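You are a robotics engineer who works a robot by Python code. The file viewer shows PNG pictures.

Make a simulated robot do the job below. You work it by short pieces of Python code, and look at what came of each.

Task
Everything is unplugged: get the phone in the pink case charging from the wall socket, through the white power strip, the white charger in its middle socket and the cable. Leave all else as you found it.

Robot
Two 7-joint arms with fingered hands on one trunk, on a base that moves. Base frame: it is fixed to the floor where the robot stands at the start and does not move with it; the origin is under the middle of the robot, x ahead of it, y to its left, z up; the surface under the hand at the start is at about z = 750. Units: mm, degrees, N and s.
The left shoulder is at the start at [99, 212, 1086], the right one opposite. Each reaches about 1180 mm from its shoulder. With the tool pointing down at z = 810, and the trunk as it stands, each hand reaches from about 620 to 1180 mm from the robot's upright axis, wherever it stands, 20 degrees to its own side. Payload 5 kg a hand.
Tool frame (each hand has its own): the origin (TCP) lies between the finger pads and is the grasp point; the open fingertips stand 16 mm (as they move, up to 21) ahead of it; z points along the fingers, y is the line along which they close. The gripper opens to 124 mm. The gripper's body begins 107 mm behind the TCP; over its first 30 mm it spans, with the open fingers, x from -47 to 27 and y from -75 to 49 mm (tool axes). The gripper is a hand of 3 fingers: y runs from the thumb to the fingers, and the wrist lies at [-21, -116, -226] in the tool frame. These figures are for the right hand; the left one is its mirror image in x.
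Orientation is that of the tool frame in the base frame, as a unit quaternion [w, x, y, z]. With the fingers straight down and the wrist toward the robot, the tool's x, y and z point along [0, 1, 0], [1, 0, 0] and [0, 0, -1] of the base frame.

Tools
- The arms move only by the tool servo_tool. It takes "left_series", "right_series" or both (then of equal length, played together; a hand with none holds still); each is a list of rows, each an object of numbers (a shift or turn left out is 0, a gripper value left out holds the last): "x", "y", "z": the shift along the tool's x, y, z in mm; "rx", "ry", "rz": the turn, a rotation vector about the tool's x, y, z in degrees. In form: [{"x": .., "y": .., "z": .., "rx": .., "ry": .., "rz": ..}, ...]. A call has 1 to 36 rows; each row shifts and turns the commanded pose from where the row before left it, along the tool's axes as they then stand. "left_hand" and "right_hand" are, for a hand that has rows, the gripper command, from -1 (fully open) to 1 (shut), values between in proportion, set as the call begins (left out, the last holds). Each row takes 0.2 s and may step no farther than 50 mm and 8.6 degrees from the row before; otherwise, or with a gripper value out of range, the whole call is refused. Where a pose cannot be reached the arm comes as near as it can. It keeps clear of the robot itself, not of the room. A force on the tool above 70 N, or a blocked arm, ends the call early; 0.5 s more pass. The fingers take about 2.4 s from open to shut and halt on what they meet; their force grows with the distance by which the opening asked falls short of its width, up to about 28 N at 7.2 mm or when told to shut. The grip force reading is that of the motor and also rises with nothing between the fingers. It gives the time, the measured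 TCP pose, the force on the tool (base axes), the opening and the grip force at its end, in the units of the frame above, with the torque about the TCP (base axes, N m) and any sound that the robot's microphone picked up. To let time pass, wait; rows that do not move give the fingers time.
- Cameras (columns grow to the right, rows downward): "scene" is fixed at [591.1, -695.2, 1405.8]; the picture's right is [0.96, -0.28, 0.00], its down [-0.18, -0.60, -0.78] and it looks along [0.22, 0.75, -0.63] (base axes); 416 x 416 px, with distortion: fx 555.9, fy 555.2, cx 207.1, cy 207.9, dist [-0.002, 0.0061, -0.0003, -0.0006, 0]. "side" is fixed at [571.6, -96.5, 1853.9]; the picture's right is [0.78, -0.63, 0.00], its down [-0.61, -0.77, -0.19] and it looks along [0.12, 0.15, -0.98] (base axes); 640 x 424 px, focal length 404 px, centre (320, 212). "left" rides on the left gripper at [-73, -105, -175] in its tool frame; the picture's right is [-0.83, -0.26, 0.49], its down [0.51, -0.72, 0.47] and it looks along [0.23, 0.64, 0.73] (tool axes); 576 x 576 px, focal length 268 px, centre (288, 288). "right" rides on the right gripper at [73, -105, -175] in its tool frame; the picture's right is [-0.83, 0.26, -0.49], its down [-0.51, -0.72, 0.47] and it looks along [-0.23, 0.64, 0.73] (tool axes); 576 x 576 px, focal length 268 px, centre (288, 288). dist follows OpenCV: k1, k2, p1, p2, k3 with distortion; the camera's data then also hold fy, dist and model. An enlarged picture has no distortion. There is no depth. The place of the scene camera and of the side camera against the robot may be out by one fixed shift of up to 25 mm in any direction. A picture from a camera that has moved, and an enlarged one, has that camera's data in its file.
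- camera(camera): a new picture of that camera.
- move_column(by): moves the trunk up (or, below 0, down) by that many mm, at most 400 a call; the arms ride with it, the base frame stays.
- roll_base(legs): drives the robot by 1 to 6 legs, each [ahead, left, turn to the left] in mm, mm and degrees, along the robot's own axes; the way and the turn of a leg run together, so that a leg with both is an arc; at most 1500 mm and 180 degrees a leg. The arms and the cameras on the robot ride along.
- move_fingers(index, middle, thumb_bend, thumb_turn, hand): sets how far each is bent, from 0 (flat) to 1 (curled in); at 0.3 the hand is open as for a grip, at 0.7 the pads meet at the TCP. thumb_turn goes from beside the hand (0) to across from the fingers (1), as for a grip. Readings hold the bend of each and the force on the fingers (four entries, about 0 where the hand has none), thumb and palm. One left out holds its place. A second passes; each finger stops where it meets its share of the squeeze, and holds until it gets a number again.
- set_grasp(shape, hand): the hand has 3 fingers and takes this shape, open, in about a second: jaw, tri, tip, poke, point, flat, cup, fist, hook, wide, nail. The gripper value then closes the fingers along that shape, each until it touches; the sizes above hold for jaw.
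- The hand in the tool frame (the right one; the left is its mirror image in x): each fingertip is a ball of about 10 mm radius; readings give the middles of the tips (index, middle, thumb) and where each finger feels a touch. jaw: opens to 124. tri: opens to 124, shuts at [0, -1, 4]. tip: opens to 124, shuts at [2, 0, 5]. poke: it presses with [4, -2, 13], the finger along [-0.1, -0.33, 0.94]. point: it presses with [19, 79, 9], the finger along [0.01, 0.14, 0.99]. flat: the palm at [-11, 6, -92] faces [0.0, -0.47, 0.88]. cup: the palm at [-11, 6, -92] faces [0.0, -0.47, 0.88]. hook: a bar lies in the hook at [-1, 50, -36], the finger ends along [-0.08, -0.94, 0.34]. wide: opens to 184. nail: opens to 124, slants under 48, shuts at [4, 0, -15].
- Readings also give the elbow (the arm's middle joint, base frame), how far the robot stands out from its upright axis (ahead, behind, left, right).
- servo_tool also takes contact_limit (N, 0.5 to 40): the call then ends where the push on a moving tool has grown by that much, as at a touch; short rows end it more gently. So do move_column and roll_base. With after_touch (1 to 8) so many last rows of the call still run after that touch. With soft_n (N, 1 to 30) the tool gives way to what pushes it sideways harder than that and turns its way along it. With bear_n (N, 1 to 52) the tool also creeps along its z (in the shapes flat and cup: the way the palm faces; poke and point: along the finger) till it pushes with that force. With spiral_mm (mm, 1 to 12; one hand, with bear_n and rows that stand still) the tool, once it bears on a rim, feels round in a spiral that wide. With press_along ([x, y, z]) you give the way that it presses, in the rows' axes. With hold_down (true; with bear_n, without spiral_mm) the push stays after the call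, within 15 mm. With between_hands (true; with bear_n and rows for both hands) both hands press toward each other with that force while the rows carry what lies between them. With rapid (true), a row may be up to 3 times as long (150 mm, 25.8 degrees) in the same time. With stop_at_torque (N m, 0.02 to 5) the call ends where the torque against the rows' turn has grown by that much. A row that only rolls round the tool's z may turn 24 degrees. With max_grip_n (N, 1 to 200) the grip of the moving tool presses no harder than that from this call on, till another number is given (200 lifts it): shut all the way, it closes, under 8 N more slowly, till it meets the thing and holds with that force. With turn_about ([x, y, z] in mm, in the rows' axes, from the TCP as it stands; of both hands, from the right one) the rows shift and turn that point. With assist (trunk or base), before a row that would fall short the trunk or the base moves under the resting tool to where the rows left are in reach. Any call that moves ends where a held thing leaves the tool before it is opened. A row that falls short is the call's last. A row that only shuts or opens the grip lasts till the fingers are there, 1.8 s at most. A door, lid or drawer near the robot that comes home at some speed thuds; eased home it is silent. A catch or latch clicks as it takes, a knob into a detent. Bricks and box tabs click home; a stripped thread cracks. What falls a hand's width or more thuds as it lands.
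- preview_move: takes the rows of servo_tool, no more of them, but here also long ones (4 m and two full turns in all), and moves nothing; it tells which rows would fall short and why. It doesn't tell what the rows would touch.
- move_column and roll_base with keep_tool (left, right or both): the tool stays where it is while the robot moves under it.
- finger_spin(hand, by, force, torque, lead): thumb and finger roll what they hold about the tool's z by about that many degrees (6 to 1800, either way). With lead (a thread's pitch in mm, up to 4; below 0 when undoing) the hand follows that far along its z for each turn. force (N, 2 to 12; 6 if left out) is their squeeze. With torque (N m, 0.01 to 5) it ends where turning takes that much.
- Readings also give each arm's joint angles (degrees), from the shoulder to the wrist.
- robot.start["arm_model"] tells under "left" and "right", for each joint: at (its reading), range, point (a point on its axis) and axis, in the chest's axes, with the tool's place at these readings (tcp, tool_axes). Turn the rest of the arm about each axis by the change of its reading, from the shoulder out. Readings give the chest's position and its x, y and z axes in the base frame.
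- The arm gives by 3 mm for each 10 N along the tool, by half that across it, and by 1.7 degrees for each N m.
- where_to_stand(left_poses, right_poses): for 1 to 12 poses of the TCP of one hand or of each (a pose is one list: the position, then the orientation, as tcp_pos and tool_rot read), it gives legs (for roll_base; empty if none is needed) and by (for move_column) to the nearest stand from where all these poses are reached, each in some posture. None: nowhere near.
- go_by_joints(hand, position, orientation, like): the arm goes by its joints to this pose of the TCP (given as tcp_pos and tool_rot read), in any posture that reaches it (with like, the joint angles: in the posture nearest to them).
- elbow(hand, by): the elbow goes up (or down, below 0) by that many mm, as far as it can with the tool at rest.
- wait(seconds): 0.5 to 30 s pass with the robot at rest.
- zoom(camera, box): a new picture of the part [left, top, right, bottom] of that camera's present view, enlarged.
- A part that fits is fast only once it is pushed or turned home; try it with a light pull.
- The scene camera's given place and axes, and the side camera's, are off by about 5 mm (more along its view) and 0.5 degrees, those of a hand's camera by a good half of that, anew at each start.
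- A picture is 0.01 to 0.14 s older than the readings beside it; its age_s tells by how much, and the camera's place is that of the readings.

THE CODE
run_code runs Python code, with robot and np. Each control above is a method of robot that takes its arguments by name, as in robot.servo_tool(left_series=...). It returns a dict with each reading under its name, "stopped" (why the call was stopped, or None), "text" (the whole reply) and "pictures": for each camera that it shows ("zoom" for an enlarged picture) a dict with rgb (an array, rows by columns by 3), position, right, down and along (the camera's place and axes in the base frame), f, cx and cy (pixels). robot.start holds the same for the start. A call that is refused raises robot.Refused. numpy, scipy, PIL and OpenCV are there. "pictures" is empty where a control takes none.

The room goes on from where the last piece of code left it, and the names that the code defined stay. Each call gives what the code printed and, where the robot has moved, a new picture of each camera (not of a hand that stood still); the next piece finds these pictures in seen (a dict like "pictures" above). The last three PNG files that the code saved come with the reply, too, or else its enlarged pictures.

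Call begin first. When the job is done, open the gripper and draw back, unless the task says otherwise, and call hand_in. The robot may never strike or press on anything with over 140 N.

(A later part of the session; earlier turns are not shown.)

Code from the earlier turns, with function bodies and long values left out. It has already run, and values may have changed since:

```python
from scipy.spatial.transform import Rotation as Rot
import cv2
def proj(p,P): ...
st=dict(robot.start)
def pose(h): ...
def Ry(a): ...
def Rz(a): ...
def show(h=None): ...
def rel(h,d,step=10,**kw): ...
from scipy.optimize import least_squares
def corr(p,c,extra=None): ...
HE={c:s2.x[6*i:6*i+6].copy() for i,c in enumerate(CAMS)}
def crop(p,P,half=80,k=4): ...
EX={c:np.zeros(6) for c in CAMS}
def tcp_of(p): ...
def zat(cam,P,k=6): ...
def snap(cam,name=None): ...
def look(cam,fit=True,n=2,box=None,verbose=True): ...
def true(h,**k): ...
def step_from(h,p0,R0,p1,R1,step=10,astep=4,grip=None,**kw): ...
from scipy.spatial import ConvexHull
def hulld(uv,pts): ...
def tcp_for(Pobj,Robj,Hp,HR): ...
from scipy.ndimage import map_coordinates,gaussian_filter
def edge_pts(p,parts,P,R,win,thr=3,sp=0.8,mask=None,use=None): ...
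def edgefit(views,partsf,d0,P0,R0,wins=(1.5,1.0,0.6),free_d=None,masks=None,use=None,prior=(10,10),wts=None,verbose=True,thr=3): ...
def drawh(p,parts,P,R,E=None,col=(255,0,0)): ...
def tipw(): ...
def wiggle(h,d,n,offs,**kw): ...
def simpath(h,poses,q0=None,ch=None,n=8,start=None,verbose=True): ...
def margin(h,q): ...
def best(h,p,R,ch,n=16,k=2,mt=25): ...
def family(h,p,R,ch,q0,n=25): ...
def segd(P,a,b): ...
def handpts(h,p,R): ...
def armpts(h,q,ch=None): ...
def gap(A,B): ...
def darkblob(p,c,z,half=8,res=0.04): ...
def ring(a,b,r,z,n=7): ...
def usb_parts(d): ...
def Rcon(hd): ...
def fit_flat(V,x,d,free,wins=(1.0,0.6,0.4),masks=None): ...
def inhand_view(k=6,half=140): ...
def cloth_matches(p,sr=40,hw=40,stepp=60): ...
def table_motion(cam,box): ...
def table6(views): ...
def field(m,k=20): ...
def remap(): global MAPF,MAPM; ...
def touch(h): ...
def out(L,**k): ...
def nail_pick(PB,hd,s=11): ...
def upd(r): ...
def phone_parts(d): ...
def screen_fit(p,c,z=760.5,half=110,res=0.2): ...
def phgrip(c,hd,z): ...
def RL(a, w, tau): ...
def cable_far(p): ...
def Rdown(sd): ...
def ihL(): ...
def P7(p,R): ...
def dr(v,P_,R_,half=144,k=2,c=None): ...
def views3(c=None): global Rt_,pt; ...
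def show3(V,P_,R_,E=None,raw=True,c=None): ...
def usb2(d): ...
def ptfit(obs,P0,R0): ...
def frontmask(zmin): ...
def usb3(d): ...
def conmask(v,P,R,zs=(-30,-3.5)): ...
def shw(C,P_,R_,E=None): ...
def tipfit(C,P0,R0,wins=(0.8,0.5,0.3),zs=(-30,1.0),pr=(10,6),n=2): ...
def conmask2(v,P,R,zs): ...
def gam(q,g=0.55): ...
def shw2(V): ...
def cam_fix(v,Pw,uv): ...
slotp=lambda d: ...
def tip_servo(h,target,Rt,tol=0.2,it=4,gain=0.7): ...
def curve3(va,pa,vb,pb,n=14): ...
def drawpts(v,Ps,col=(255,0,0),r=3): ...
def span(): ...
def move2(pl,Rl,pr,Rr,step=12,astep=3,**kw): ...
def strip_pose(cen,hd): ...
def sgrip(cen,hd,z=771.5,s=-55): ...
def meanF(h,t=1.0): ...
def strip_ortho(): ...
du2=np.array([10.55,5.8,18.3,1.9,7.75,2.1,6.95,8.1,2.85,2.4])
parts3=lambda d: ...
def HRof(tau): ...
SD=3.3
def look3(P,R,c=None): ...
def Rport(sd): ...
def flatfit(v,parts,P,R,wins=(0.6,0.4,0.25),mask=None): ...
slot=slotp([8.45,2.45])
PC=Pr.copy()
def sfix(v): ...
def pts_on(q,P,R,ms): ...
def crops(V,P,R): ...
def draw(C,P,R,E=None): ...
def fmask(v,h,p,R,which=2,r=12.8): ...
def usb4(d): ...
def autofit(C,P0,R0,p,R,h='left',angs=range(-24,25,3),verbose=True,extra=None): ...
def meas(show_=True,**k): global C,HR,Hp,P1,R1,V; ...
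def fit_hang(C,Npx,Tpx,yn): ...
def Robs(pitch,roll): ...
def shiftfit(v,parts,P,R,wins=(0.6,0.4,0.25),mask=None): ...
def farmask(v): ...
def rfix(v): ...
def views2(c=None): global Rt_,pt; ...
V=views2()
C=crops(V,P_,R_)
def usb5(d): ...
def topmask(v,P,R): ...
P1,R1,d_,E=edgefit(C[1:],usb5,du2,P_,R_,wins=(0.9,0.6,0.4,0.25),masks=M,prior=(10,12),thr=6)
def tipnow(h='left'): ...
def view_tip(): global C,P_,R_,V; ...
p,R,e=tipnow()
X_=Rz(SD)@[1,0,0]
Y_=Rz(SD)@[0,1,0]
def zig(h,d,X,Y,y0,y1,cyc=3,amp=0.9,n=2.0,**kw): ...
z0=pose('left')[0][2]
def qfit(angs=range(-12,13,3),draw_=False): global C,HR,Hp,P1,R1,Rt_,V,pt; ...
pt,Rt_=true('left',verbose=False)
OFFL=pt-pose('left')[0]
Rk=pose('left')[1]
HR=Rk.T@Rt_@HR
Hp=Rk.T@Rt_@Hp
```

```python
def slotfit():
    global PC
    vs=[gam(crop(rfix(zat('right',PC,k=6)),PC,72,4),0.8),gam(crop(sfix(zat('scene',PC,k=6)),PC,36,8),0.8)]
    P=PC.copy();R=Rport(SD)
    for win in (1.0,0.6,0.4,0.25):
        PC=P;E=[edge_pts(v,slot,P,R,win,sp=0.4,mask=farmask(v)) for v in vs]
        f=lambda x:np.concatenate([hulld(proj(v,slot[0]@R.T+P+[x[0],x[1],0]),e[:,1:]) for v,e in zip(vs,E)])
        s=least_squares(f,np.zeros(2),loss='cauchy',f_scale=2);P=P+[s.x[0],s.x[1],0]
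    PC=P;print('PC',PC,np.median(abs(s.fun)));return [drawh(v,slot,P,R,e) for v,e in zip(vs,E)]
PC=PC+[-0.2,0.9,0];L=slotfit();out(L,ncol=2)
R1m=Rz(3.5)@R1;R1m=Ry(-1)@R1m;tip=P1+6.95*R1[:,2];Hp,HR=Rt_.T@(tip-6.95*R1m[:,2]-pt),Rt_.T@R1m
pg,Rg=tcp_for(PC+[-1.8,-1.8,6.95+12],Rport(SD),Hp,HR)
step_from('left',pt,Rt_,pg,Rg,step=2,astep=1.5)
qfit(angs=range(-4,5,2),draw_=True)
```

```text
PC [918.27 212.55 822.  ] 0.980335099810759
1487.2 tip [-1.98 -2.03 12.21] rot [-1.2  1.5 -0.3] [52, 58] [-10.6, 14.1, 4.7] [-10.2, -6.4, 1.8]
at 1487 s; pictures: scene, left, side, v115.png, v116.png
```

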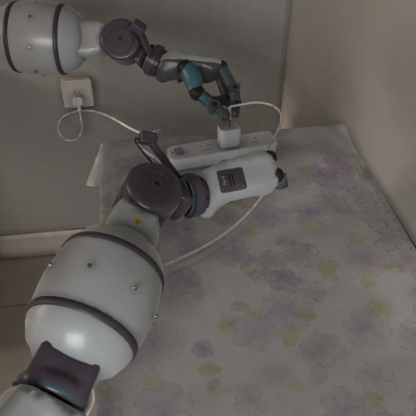

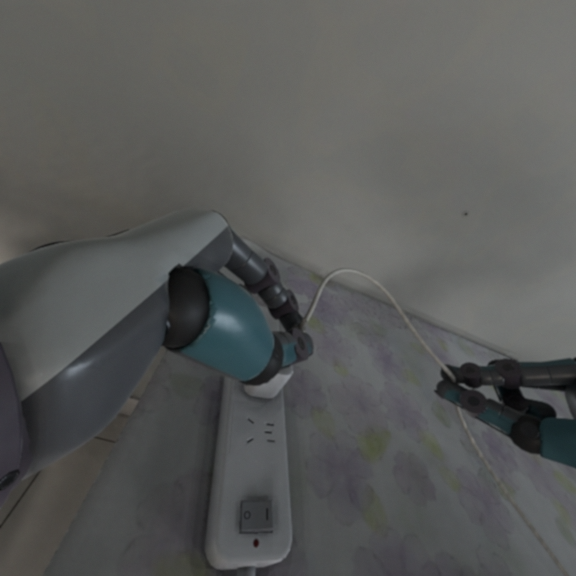

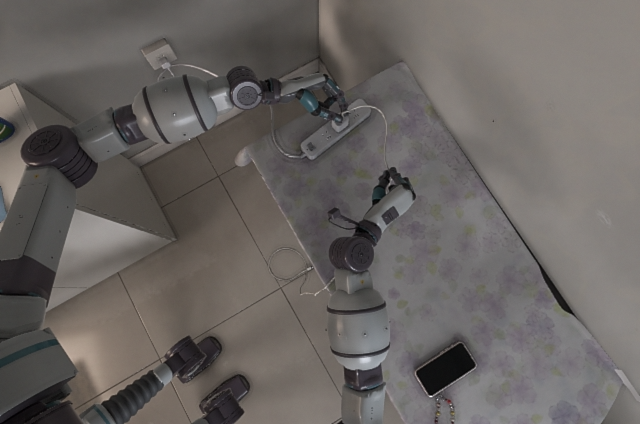

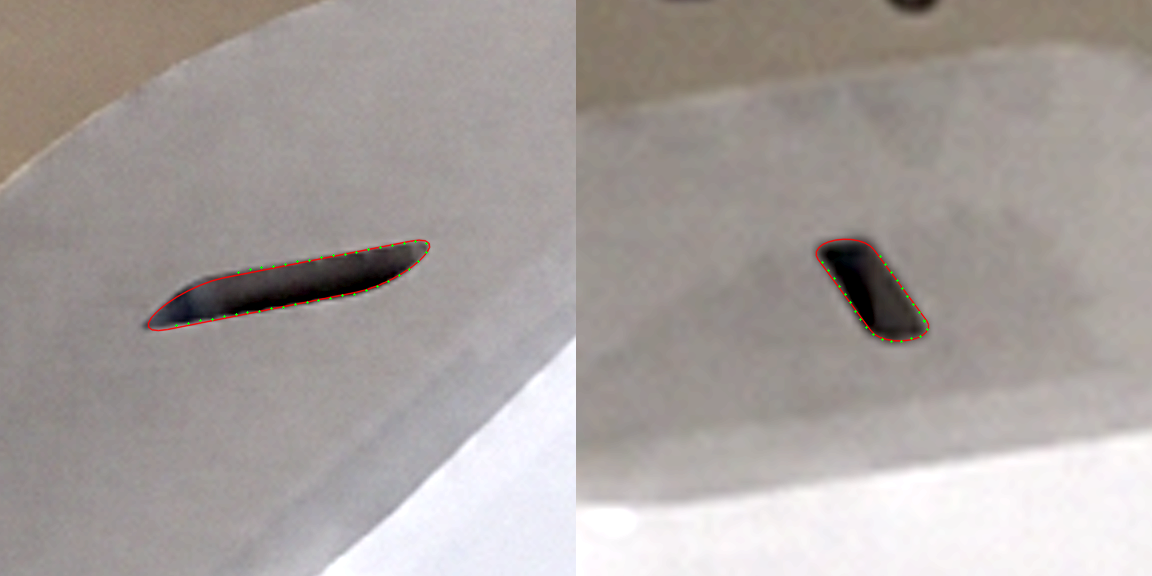

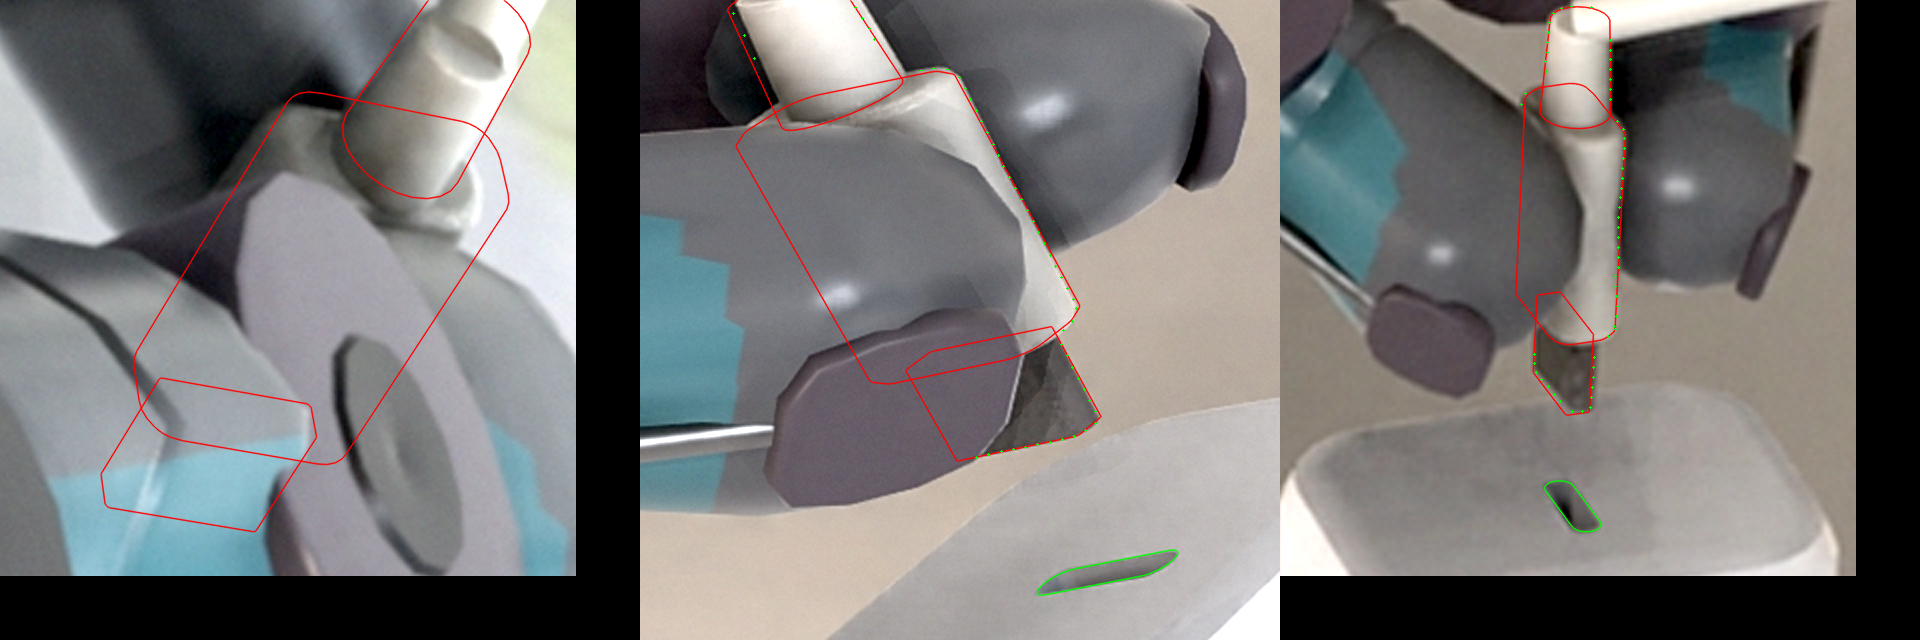

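```python
pt,Rt_=true('left',verbose=False);Hp,HR=Rt_.T@(P1-pt),Rt_.T@R1
p,R,e=pt,Rt_,P1+6.95*R1[:,2]-PC
for z,g in ((8.5,0.25),(5.5,0.5),(3.5,0.6),(2.2,0.8)):
    d=np.array([max(-g*e[0],0),max(-g*e[1],0),z-e[2]])
    step_from('left',p,R,p+d,R,step=0.8)
    p,R,e=tipnow();print(d.round(2),e)
view_tip()
```

```text
[ 0.5   0.51 -3.71] [-1.89 -0.88  8.3 ]
[ 0.95  0.44 -2.8 ] [-1.4  -0.9   5.55]
[ 0.84  0.54 -2.05] [-1.23  0.22  4.64]
[ 0.98  0.   -2.44] [ 0.88 -0.33  1.79]
tip [ 0.9  -0.41  1.72] rot [-1.23  1.56 -0.28] ff 10.4 F [0.8, 0.7, -0.5]
at 1497 s; pictures: scene, left, side, v117.png
```

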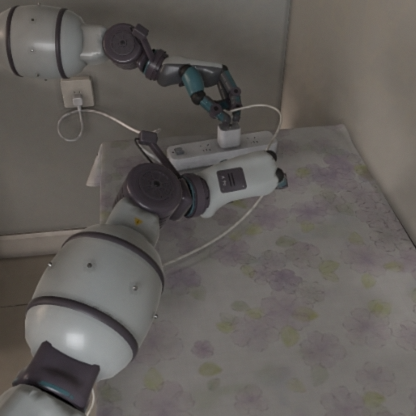

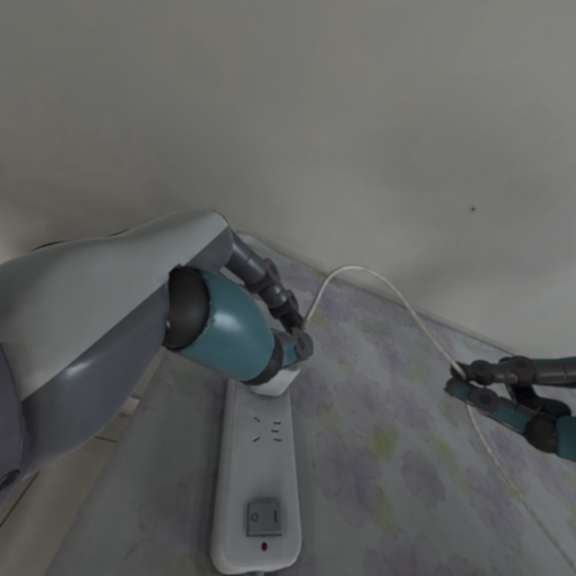

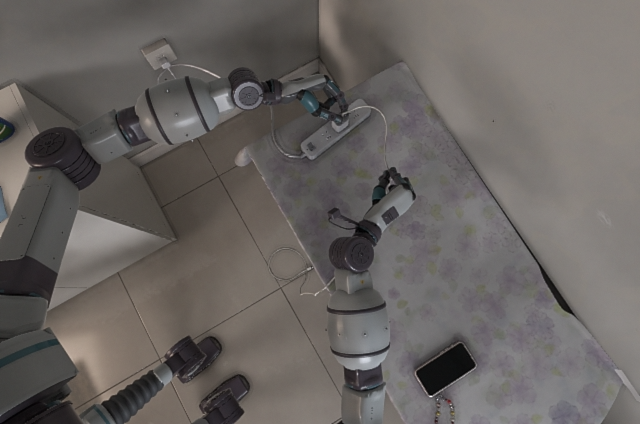

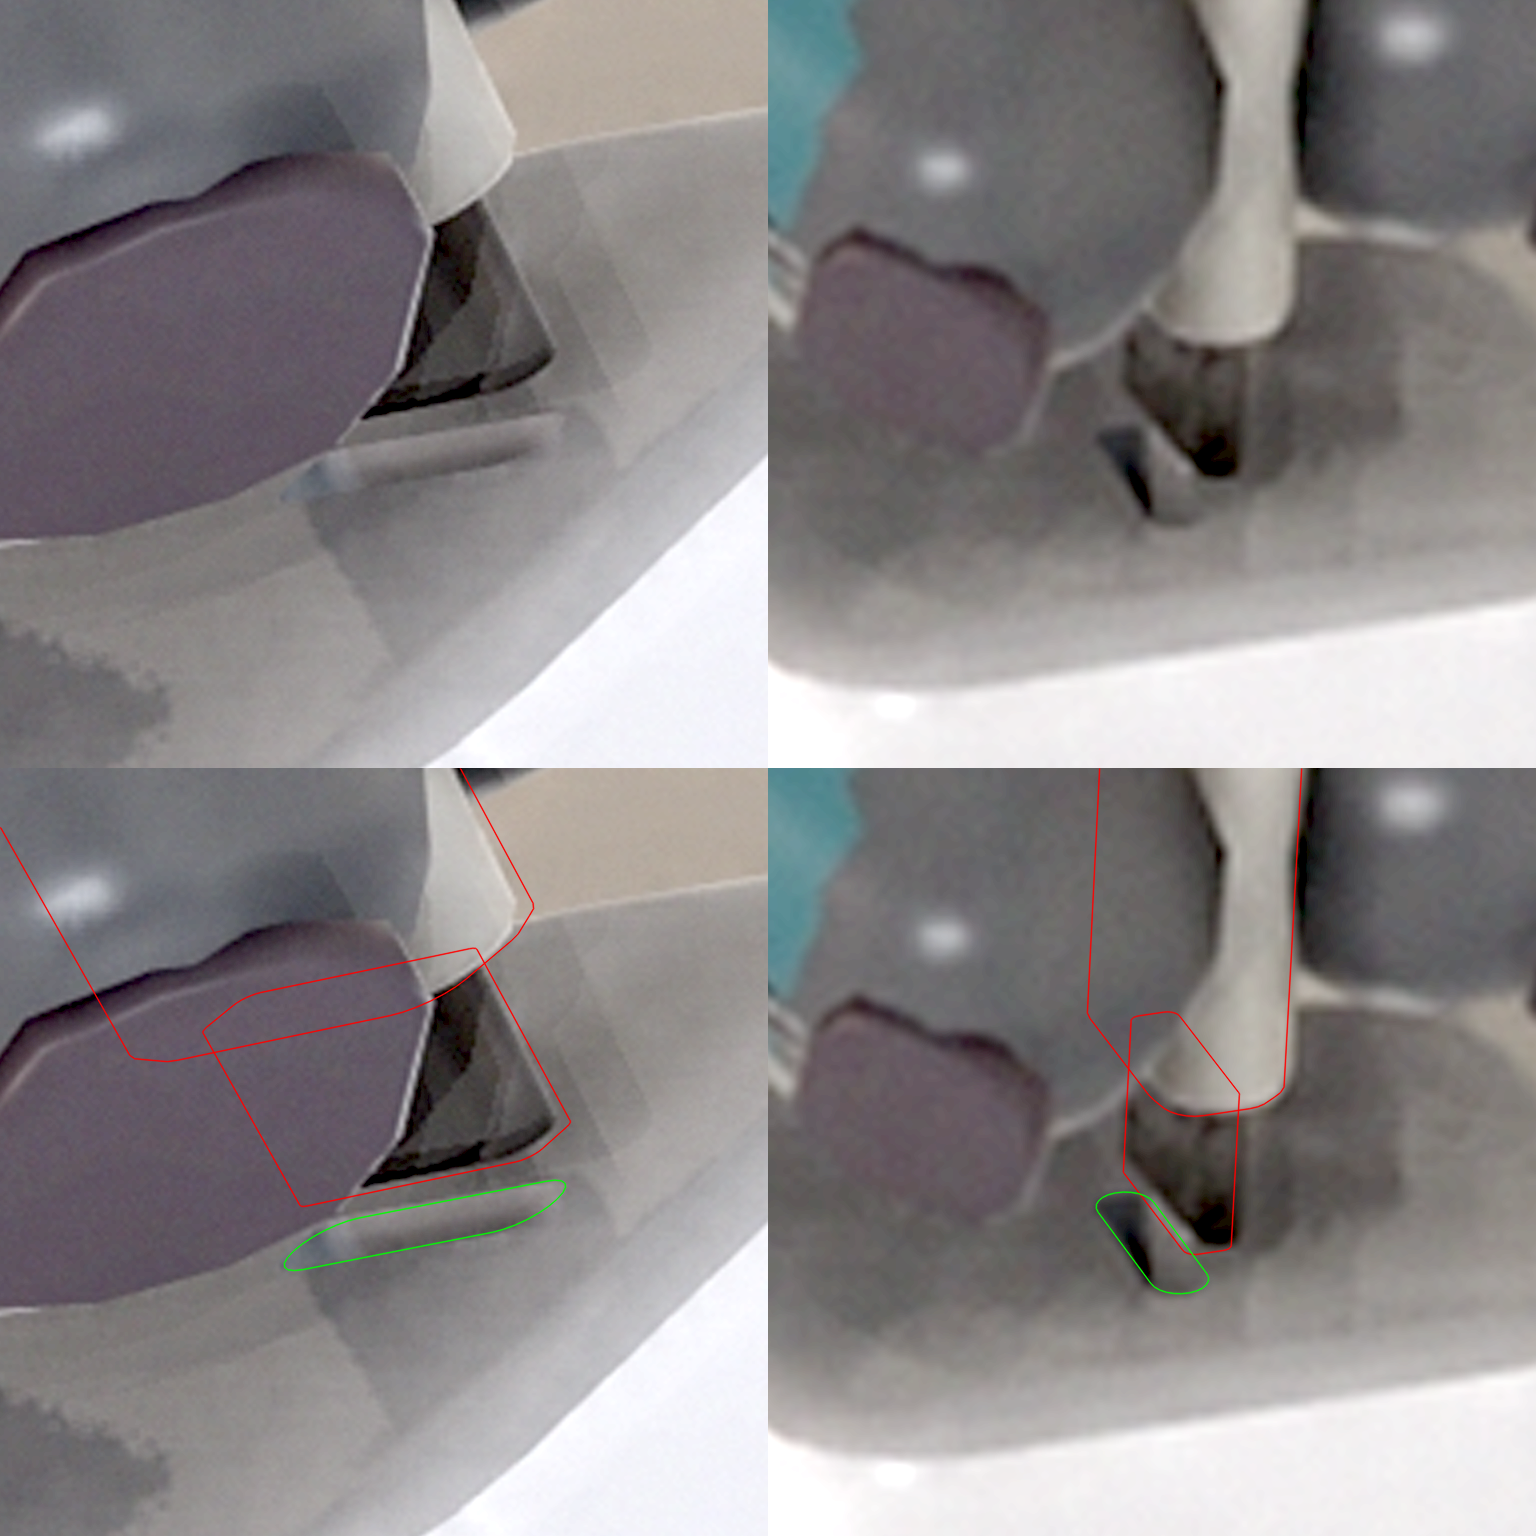

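```python
def edge_pol(p,parts,pols,P,R,win,thr=4,sp=0.7,mask=None,skip=None):
    s=p['f']/((P-p['position'])@p['along'])
    if '_l' not in p: p['_l']=gaussian_filter(np.asarray(p['rgb']).astype(float).mean(2),max(0.8,0.08*s))
    G=p['_l'];uvs=[proj(p,V@R.T+P) for V in parts];out_=[];MK=[np.array(m,np.float32) for m in(mask or [])]
    hs=[uv[ConvexHull(uv).vertices] for uv in uvs];HF=[h.astype(np.float32) for h in hs]
    for k,poly in enumerate(hs):
        seg=np.roll(poly,-1,0)-poly;ln=np.linalg.norm(seg,axis=1);cum=np.r_[0,np.cumsum(ln)]
        for t in np.arange(0,cum[-1],sp*s):
            i=min(np.searchsorted(cum,t,side='right')-1,len(ln)-1);q=poly[i]+seg[i]*(t-cum[i])/ln[i];n=np.array([seg[i,1],-seg[i,0]])/ln[i];qq=(float(q[0]),float(q[1]))
            if any(cv2.pointPolygonTest(HF[j],qq,True)>-0.5*s for j in range(len(hs)) if j!=k and not(k==0 and j==1)): continue
            if not(5<q[0]<G.shape[1]-5 and 5<q[1]<G.shape[0]-5): continue
            if any(cv2.pointPolygonTest(m,qq,False)>0 for m in MK): continue
            if skip is not None and skip(k,q,n): continue
            ts=np.arange(-win*s,win*s+.1,0.5);pp=q+ts[:,None]*n-0.5
            g=-pols[k]*np.gradient(map_coordinates(G,[pp[:,1],pp[:,0]],order=1,mode='nearest'))*2*s*0.2*np.exp(-0.5*(ts/(win*s))**2);j=g.argmax()
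            if g[j]>thr and 0<j<len(ts)-1: out_.append((k,*(q+ts[j]*n)))
    return np.array(out_).reshape(-1,3)
def polfit(views,P0,R0,masks,wins=(1.2,0.7,0.4),prior=(5,(6,2,2)),skips=None):
    parts=usb5(du2);P,R=np.array(P0,float),R0.copy()
    for win in wins:
        E=[edge_pol(v,parts,(1,-1,1),P,R,win,mask=masks[i],skip=skips[i] if skips else None) for i,v in enumerate(views)]
        get=lambda x:(P+x[:3],Rot.from_rotvec(np.radians(x[3:6])).as_matrix()@R)
        def f(x):
            P1,R1=get(x);r=[]
            for p,e in zip(views,E):
                s=p['f']/((P-p['position'])@p['along'])
                for k in np.unique(e[:,0]).astype(int): r.append(hulld(proj(p,parts[k]@R1.T+P1),e[e[:,0]==k,1:])/s)
            return np.concatenate(r+[(P1-P0)/prior[0],Rot.from_matrix(R0.T@R1).as_rotvec(degrees=True)[[1,0,2]]/np.array(prior[1])*0.3])
        s=least_squares(f,np.zeros(6),loss='cauchy',f_scale=win/4,max_nfev=12);P,R=get(s.x)
    return P,R,E
def pm(draw_=False,wins=(1.2,0.7,0.4)):
    global V,C,P1,R1,Hp,HR,pt,Rt_,E
    p0,R0=pose('left');c=p0+OFFL+R0@Hp
    V=[None,rfix(zat('right',c,k=6)),sfix(zat('scene',c,k=6))];pt,Rt_=p0+OFFL,R0
    P_,R_=pt+Rt_@Hp,Rt_@HR;c=P_-8*R_[:,2]
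    C=[gam(crop(V[1],c,200,1),0.8),gam(crop(V[2],c,72,3),0.8)]
    P1,R1,E=polfit(C,P_,R_,[[fmask(v,'left',pt,Rt_,r=13.3)] for v in C],wins=wins,skips=[None,lambda k,q,n:k==1 and n[1]>0.5])
    Hp,HR=Rt_.T@(P1-pt),Rt_.T@R1;e=Rz(-SD)@(P1+6.95*R1[:,2]-PC)
    print(st['clock'],'tip',e.round(2),'rot',Rot.from_matrix(Rz(-SD)@R1@Rport(0).T).as_rotvec(degrees=True).round(1),[len(x) for x in E],'F',st['left_ft_force'],st['left_finger forces'][0])
    if draw_:
        D=[gam(crop(V[1],P_-3*R_[:,2],128,3),0.6),gam(crop(V[2],P_-3*R_[:,2],64,6),0.6)]
        out(D+[drawh(drawh(q,usb5(du2),P1,R1),slot,PC,Rport(SD),col=(0,255,0)) for q in D],ncol=2)
    return e
p0,R0=pose('left');OFFL=pt-p0;Hp,HR=R0.T@Rt_@Hp,R0.T@Rt_@HR
import time;t0=time.time();pm();print(time.time()-t0)
Rtilt=Rz(SD)@Ry(14)@Rport(0)
tipT=PC+Rz(SD)@[-0.9,0,4.5]
pg,Rg=tcp_for(tipT-6.95*Rtilt[:,2],Rtilt,Hp,HR)
simpath('left',[(pg,Rg)])
step_from('left',pt,Rt_,pt+[0,0,3],Rt_,step=1.5)
step_from('left',pt+[0,0,3],Rt_,pg,Rg,step=1.5,astep=1.5)
pm(True)
```

```text
1491.3 tip [ 0.65 -0.23  2.22] rot [ 0.8  2.  -3.2] [59, 60] F [0.8, 0.7, -0.5] 10.4
16.730041027069092
[913. 219. 838.] [ 89.  55. -60.  78.  94. -35.  47.] {'cab': 136, 'items': 86, 'table': 155, 'wallL': 328} [335. 485. 998.]
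1504.3 tip [-1.18  1.33  3.78] rot [ 1.7 13.6  0.5] [63, 60] F [0.1, 0.3, -1.1] 10.4
at 1504 s; pictures: scene, left, side, v118.png
```

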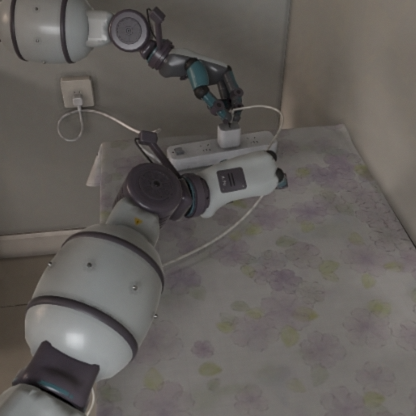

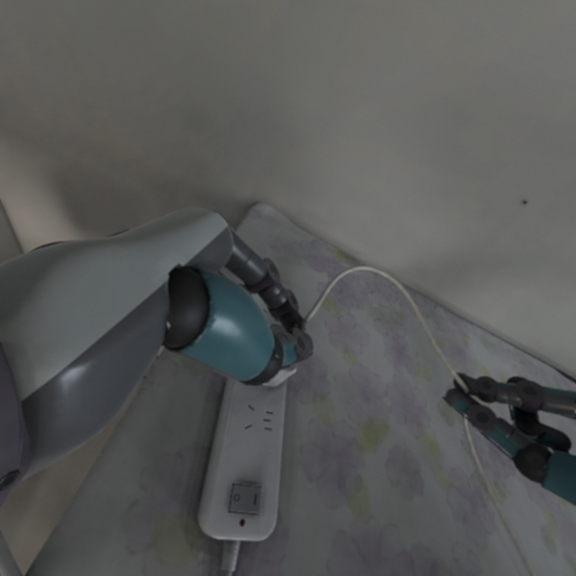

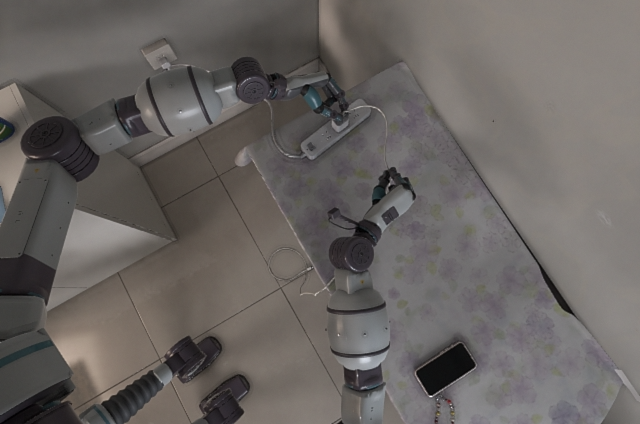

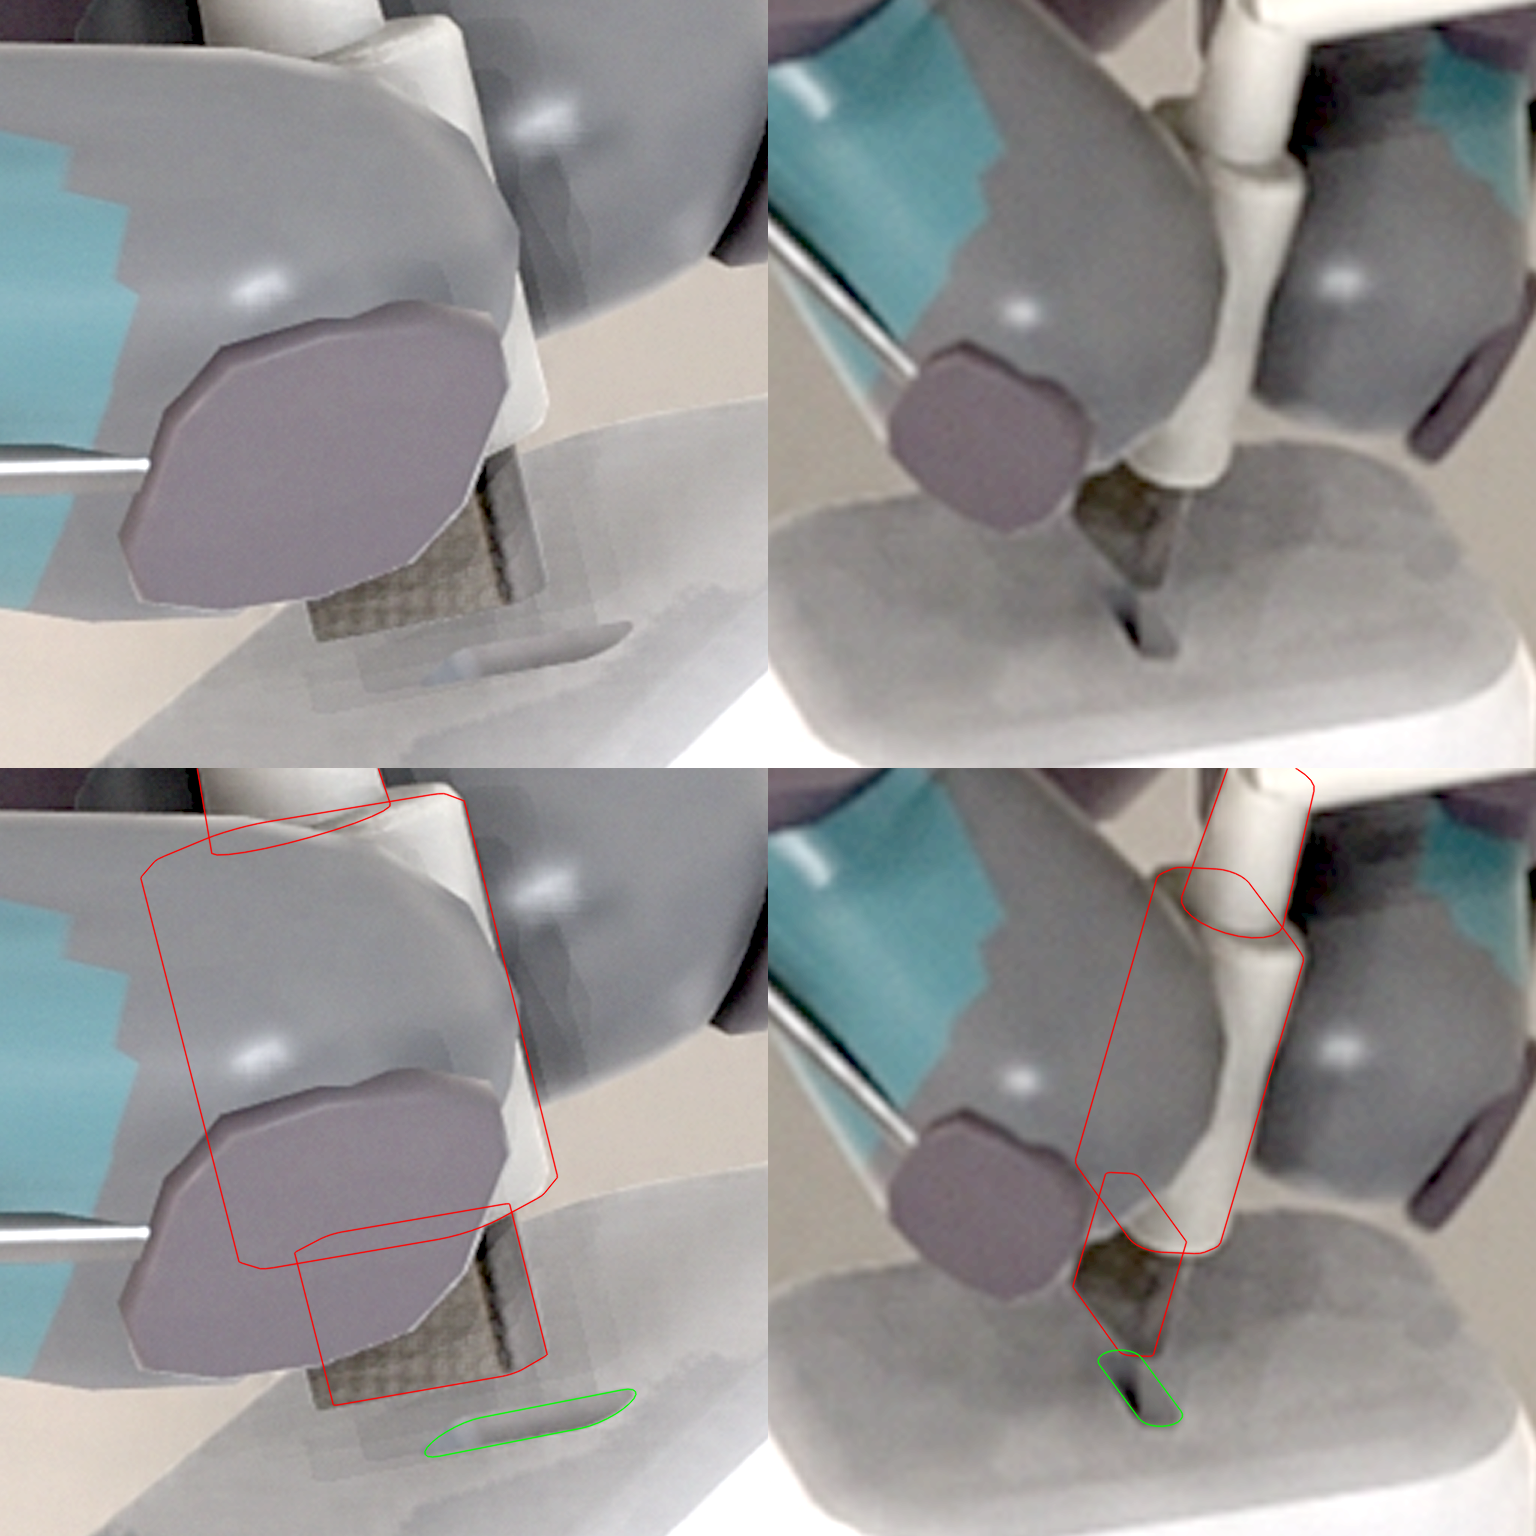

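```python
import inspect
o=slotfit();e=pm(True);show()
out(o)
out([gam(look('scene'),0.8),gam(look('side'),0.8),look('right'),look('left')],ncol=2)
```

```text
PC [918.29 212.7  822.  ] 0.6347981684309687
1504.3 tip [-1.03  1.44  3.81] rot [ 2.4 13.2  0.4] [63, 60] F [0.1, 0.3, -1.1] 10.4
left p [911.5 221.5 838.5] z [ 0.15 -0.8  -0.58] y [ 0.94  0.3  -0.16] F [0.1, 0.3, -1.1] M [-0.02, 0.02, 0.0] w 5.9 g 9.9 
   j [89.3, 54.9, -60.1, 78.3, 94.6, -34.8, 46.8] el [334.1, 487.3, 1001.4] ff [10.4, 0.1, 0.0, 0.0, 10.4, 0.0]
right p [919.4  10.6 834.8] z [ 0.57  0.55 -0.61] y [ 0.82 -0.38  0.42] F [0.1, -0.2, -1.0] M [0.0, 0.03, -0.06] w 0.2 g 10.2 
   j [80.8, 19.1, -60.5, 90.0, -12.8, -50.1, 107.5] el [433.6, -435.8, 851.1] ff [0.1, 0.1, 0.1, 0.0, 0.0, 0.1]
locate scene 119 med 0.059 corr [-0.95 -0.12 -0.09  0.   -0.04 -0.04]
locate side 243 med 0.058 corr [ 0.62 -0.6   0.17  0.04  0.03  0.  ]
locate right 22 med 0.049 corr [-0.72 -1.27  0.04  0.13 -0.01  0.13]
locate left 67 med 0.046 corr [ 1.93 -0.43 -0.08  0.08  0.1  -0.01]
at 1506 s; pictures: v119.png, v120.png
```

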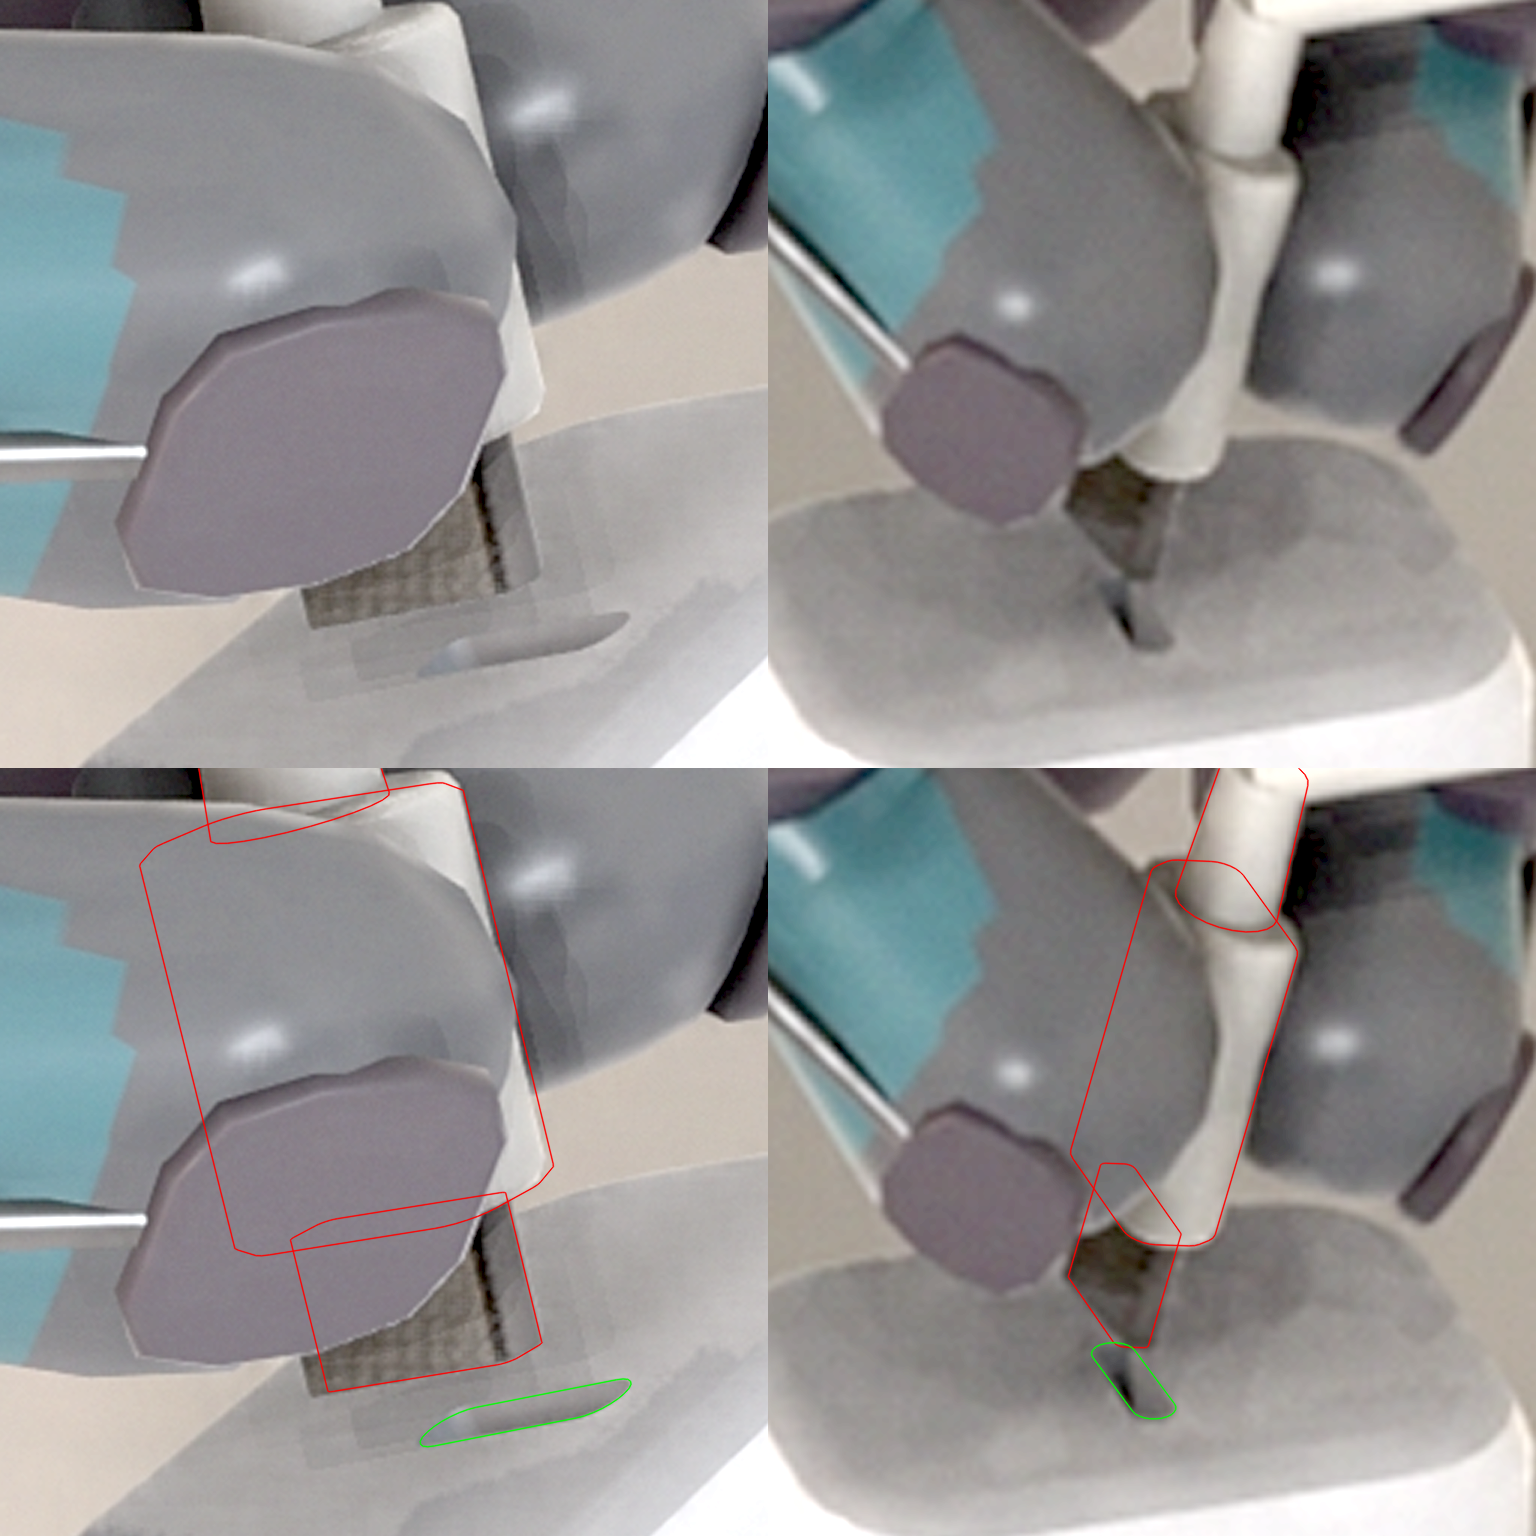

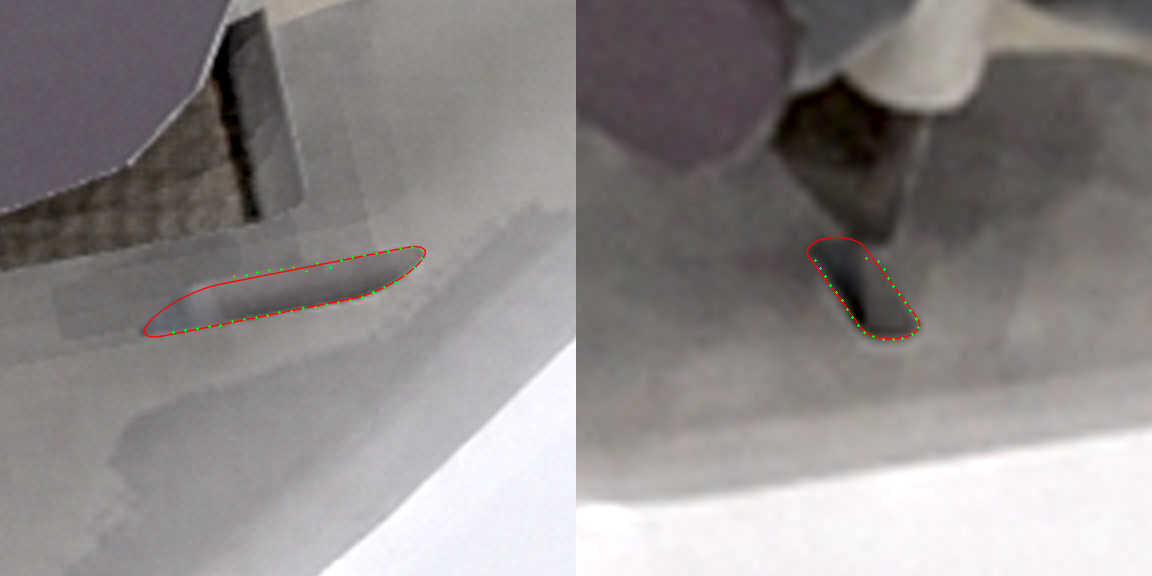

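```python
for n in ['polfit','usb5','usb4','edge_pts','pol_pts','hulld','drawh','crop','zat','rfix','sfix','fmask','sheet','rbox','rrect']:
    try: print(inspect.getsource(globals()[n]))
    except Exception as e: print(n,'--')
print(du2,slot[0].shape,slot[0].max(0))
```

```text
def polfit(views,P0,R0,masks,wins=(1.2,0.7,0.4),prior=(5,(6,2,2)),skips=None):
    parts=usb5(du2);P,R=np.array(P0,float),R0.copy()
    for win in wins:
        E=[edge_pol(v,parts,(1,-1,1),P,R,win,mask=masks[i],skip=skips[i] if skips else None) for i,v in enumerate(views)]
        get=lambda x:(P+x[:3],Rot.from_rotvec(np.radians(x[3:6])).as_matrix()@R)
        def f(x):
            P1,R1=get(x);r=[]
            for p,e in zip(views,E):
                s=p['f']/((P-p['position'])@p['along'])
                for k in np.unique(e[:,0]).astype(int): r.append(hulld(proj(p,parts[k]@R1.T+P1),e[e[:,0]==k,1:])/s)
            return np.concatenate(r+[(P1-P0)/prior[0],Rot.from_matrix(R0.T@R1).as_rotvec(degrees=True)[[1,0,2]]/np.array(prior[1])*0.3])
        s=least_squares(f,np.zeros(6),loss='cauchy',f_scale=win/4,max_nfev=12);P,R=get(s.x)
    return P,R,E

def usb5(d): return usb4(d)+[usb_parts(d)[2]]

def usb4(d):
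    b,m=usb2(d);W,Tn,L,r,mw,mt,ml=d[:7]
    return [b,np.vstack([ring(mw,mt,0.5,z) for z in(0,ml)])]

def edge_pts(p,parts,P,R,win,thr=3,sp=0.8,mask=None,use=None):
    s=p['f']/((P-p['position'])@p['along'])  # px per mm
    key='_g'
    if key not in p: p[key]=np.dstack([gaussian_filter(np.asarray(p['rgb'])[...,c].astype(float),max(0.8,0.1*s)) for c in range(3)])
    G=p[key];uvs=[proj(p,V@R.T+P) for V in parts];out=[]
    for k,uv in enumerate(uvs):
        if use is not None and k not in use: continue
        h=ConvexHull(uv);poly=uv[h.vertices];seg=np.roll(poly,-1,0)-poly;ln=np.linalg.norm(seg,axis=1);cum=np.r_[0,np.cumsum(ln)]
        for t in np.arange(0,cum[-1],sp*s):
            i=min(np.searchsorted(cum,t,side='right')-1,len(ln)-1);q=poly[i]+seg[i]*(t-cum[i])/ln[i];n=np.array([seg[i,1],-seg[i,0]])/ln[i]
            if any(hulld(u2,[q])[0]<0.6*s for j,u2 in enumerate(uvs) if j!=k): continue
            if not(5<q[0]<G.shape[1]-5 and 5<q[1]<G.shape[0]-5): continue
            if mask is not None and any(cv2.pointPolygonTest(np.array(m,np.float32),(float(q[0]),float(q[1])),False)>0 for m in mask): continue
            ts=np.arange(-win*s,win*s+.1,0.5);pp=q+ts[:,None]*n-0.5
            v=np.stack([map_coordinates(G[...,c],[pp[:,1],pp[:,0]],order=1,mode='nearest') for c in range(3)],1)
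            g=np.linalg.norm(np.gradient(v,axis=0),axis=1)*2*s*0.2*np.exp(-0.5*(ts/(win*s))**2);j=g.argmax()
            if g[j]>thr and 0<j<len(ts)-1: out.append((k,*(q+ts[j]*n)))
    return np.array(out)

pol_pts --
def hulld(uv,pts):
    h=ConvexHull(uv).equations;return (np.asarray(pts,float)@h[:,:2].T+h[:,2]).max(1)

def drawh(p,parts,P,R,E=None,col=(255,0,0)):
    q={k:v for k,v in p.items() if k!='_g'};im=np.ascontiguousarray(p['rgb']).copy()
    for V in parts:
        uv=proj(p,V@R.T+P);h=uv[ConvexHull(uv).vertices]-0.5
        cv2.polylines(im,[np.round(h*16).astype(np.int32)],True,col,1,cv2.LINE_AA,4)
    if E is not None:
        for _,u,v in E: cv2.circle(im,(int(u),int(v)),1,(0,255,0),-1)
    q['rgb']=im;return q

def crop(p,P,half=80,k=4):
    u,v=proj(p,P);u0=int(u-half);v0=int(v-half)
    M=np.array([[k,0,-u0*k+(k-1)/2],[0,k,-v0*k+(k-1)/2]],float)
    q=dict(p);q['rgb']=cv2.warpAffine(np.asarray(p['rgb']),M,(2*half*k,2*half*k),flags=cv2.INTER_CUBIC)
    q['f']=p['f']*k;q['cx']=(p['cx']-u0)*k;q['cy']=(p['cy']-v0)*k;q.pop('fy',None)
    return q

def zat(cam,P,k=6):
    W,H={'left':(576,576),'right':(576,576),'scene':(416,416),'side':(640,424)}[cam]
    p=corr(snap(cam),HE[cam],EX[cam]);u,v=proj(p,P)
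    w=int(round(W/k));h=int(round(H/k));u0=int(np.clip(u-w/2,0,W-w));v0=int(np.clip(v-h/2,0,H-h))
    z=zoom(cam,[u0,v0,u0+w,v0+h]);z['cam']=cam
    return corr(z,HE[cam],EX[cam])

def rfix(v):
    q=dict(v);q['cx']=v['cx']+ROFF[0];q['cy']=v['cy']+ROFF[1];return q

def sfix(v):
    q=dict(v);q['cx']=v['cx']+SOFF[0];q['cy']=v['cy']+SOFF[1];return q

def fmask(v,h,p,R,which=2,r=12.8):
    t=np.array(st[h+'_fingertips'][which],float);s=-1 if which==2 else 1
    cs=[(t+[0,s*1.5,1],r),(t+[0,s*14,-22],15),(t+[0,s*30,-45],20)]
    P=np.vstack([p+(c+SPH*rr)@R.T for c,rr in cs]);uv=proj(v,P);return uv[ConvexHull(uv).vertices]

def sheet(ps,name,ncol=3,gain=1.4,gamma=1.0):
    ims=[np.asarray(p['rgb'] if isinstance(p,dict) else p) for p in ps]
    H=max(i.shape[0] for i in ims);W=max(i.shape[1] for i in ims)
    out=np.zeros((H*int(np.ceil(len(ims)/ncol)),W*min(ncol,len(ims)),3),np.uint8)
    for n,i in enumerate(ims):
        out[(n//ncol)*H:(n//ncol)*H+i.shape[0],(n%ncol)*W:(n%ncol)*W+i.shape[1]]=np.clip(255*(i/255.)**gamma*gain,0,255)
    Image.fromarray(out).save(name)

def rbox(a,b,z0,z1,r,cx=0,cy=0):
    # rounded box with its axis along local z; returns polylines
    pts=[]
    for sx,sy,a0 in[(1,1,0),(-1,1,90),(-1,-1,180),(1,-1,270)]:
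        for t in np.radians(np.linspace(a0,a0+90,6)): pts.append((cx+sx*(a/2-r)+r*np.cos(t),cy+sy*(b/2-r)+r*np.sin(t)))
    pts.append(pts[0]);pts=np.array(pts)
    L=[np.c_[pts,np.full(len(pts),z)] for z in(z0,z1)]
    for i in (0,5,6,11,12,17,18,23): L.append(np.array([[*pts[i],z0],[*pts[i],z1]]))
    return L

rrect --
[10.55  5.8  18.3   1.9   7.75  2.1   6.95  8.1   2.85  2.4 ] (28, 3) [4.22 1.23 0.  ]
at 1506 s; pictures: none, as the robot has not moved
```

```python
tipP=P1+5*R1[:,2]
vr=rfix(zat('right',tipP,k=6));vs_=sfix(zat('scene',tipP,k=6));vl=zat('left',tipP,k=6);vd=zat('side',tipP,k=6)
D=[gam(crop(vr,tipP,80,5),0.6),gam(crop(vs_,tipP,33,12),0.6),gam(crop(vl,tipP,200,2),0.6),gam(crop(vd,tipP,66,6),0.7)]
out(D,ncol=2)
out([drawh(drawh(q,usb5(du2),P1,R1),slot,PC,Rport(SD),col=(0,255,0)) for q in D],ncol=2)
for v in (vr,vs_,vl,vd):
    d=tipP-v['position'];print(v['position'].round(0),np.linalg.norm(d).round(0),'az',np.degrees(np.arctan2(d[1],d[0])).round(1),'el',np.degrees(np.arcsin(-d[2]/np.linalg.norm(d))).round(1),v['f']/(d@v['along']))
```

```text
[733.  10. 943.] 299.0 az 48.0 el 22.8 7.619239492263138
[ 610. -695. 1388.] 1111.0 az 71.3 el 30.3 3.0473871899693576
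[ 810.  290. 1016.] 230.0 az -35.2 el 55.0 7.129017308296247
[ 591. -109. 1846.] 1117.0 az 44.7 el 65.7 2.218735560693707
at 1506 s; pictures: v122.png, v123.png
```

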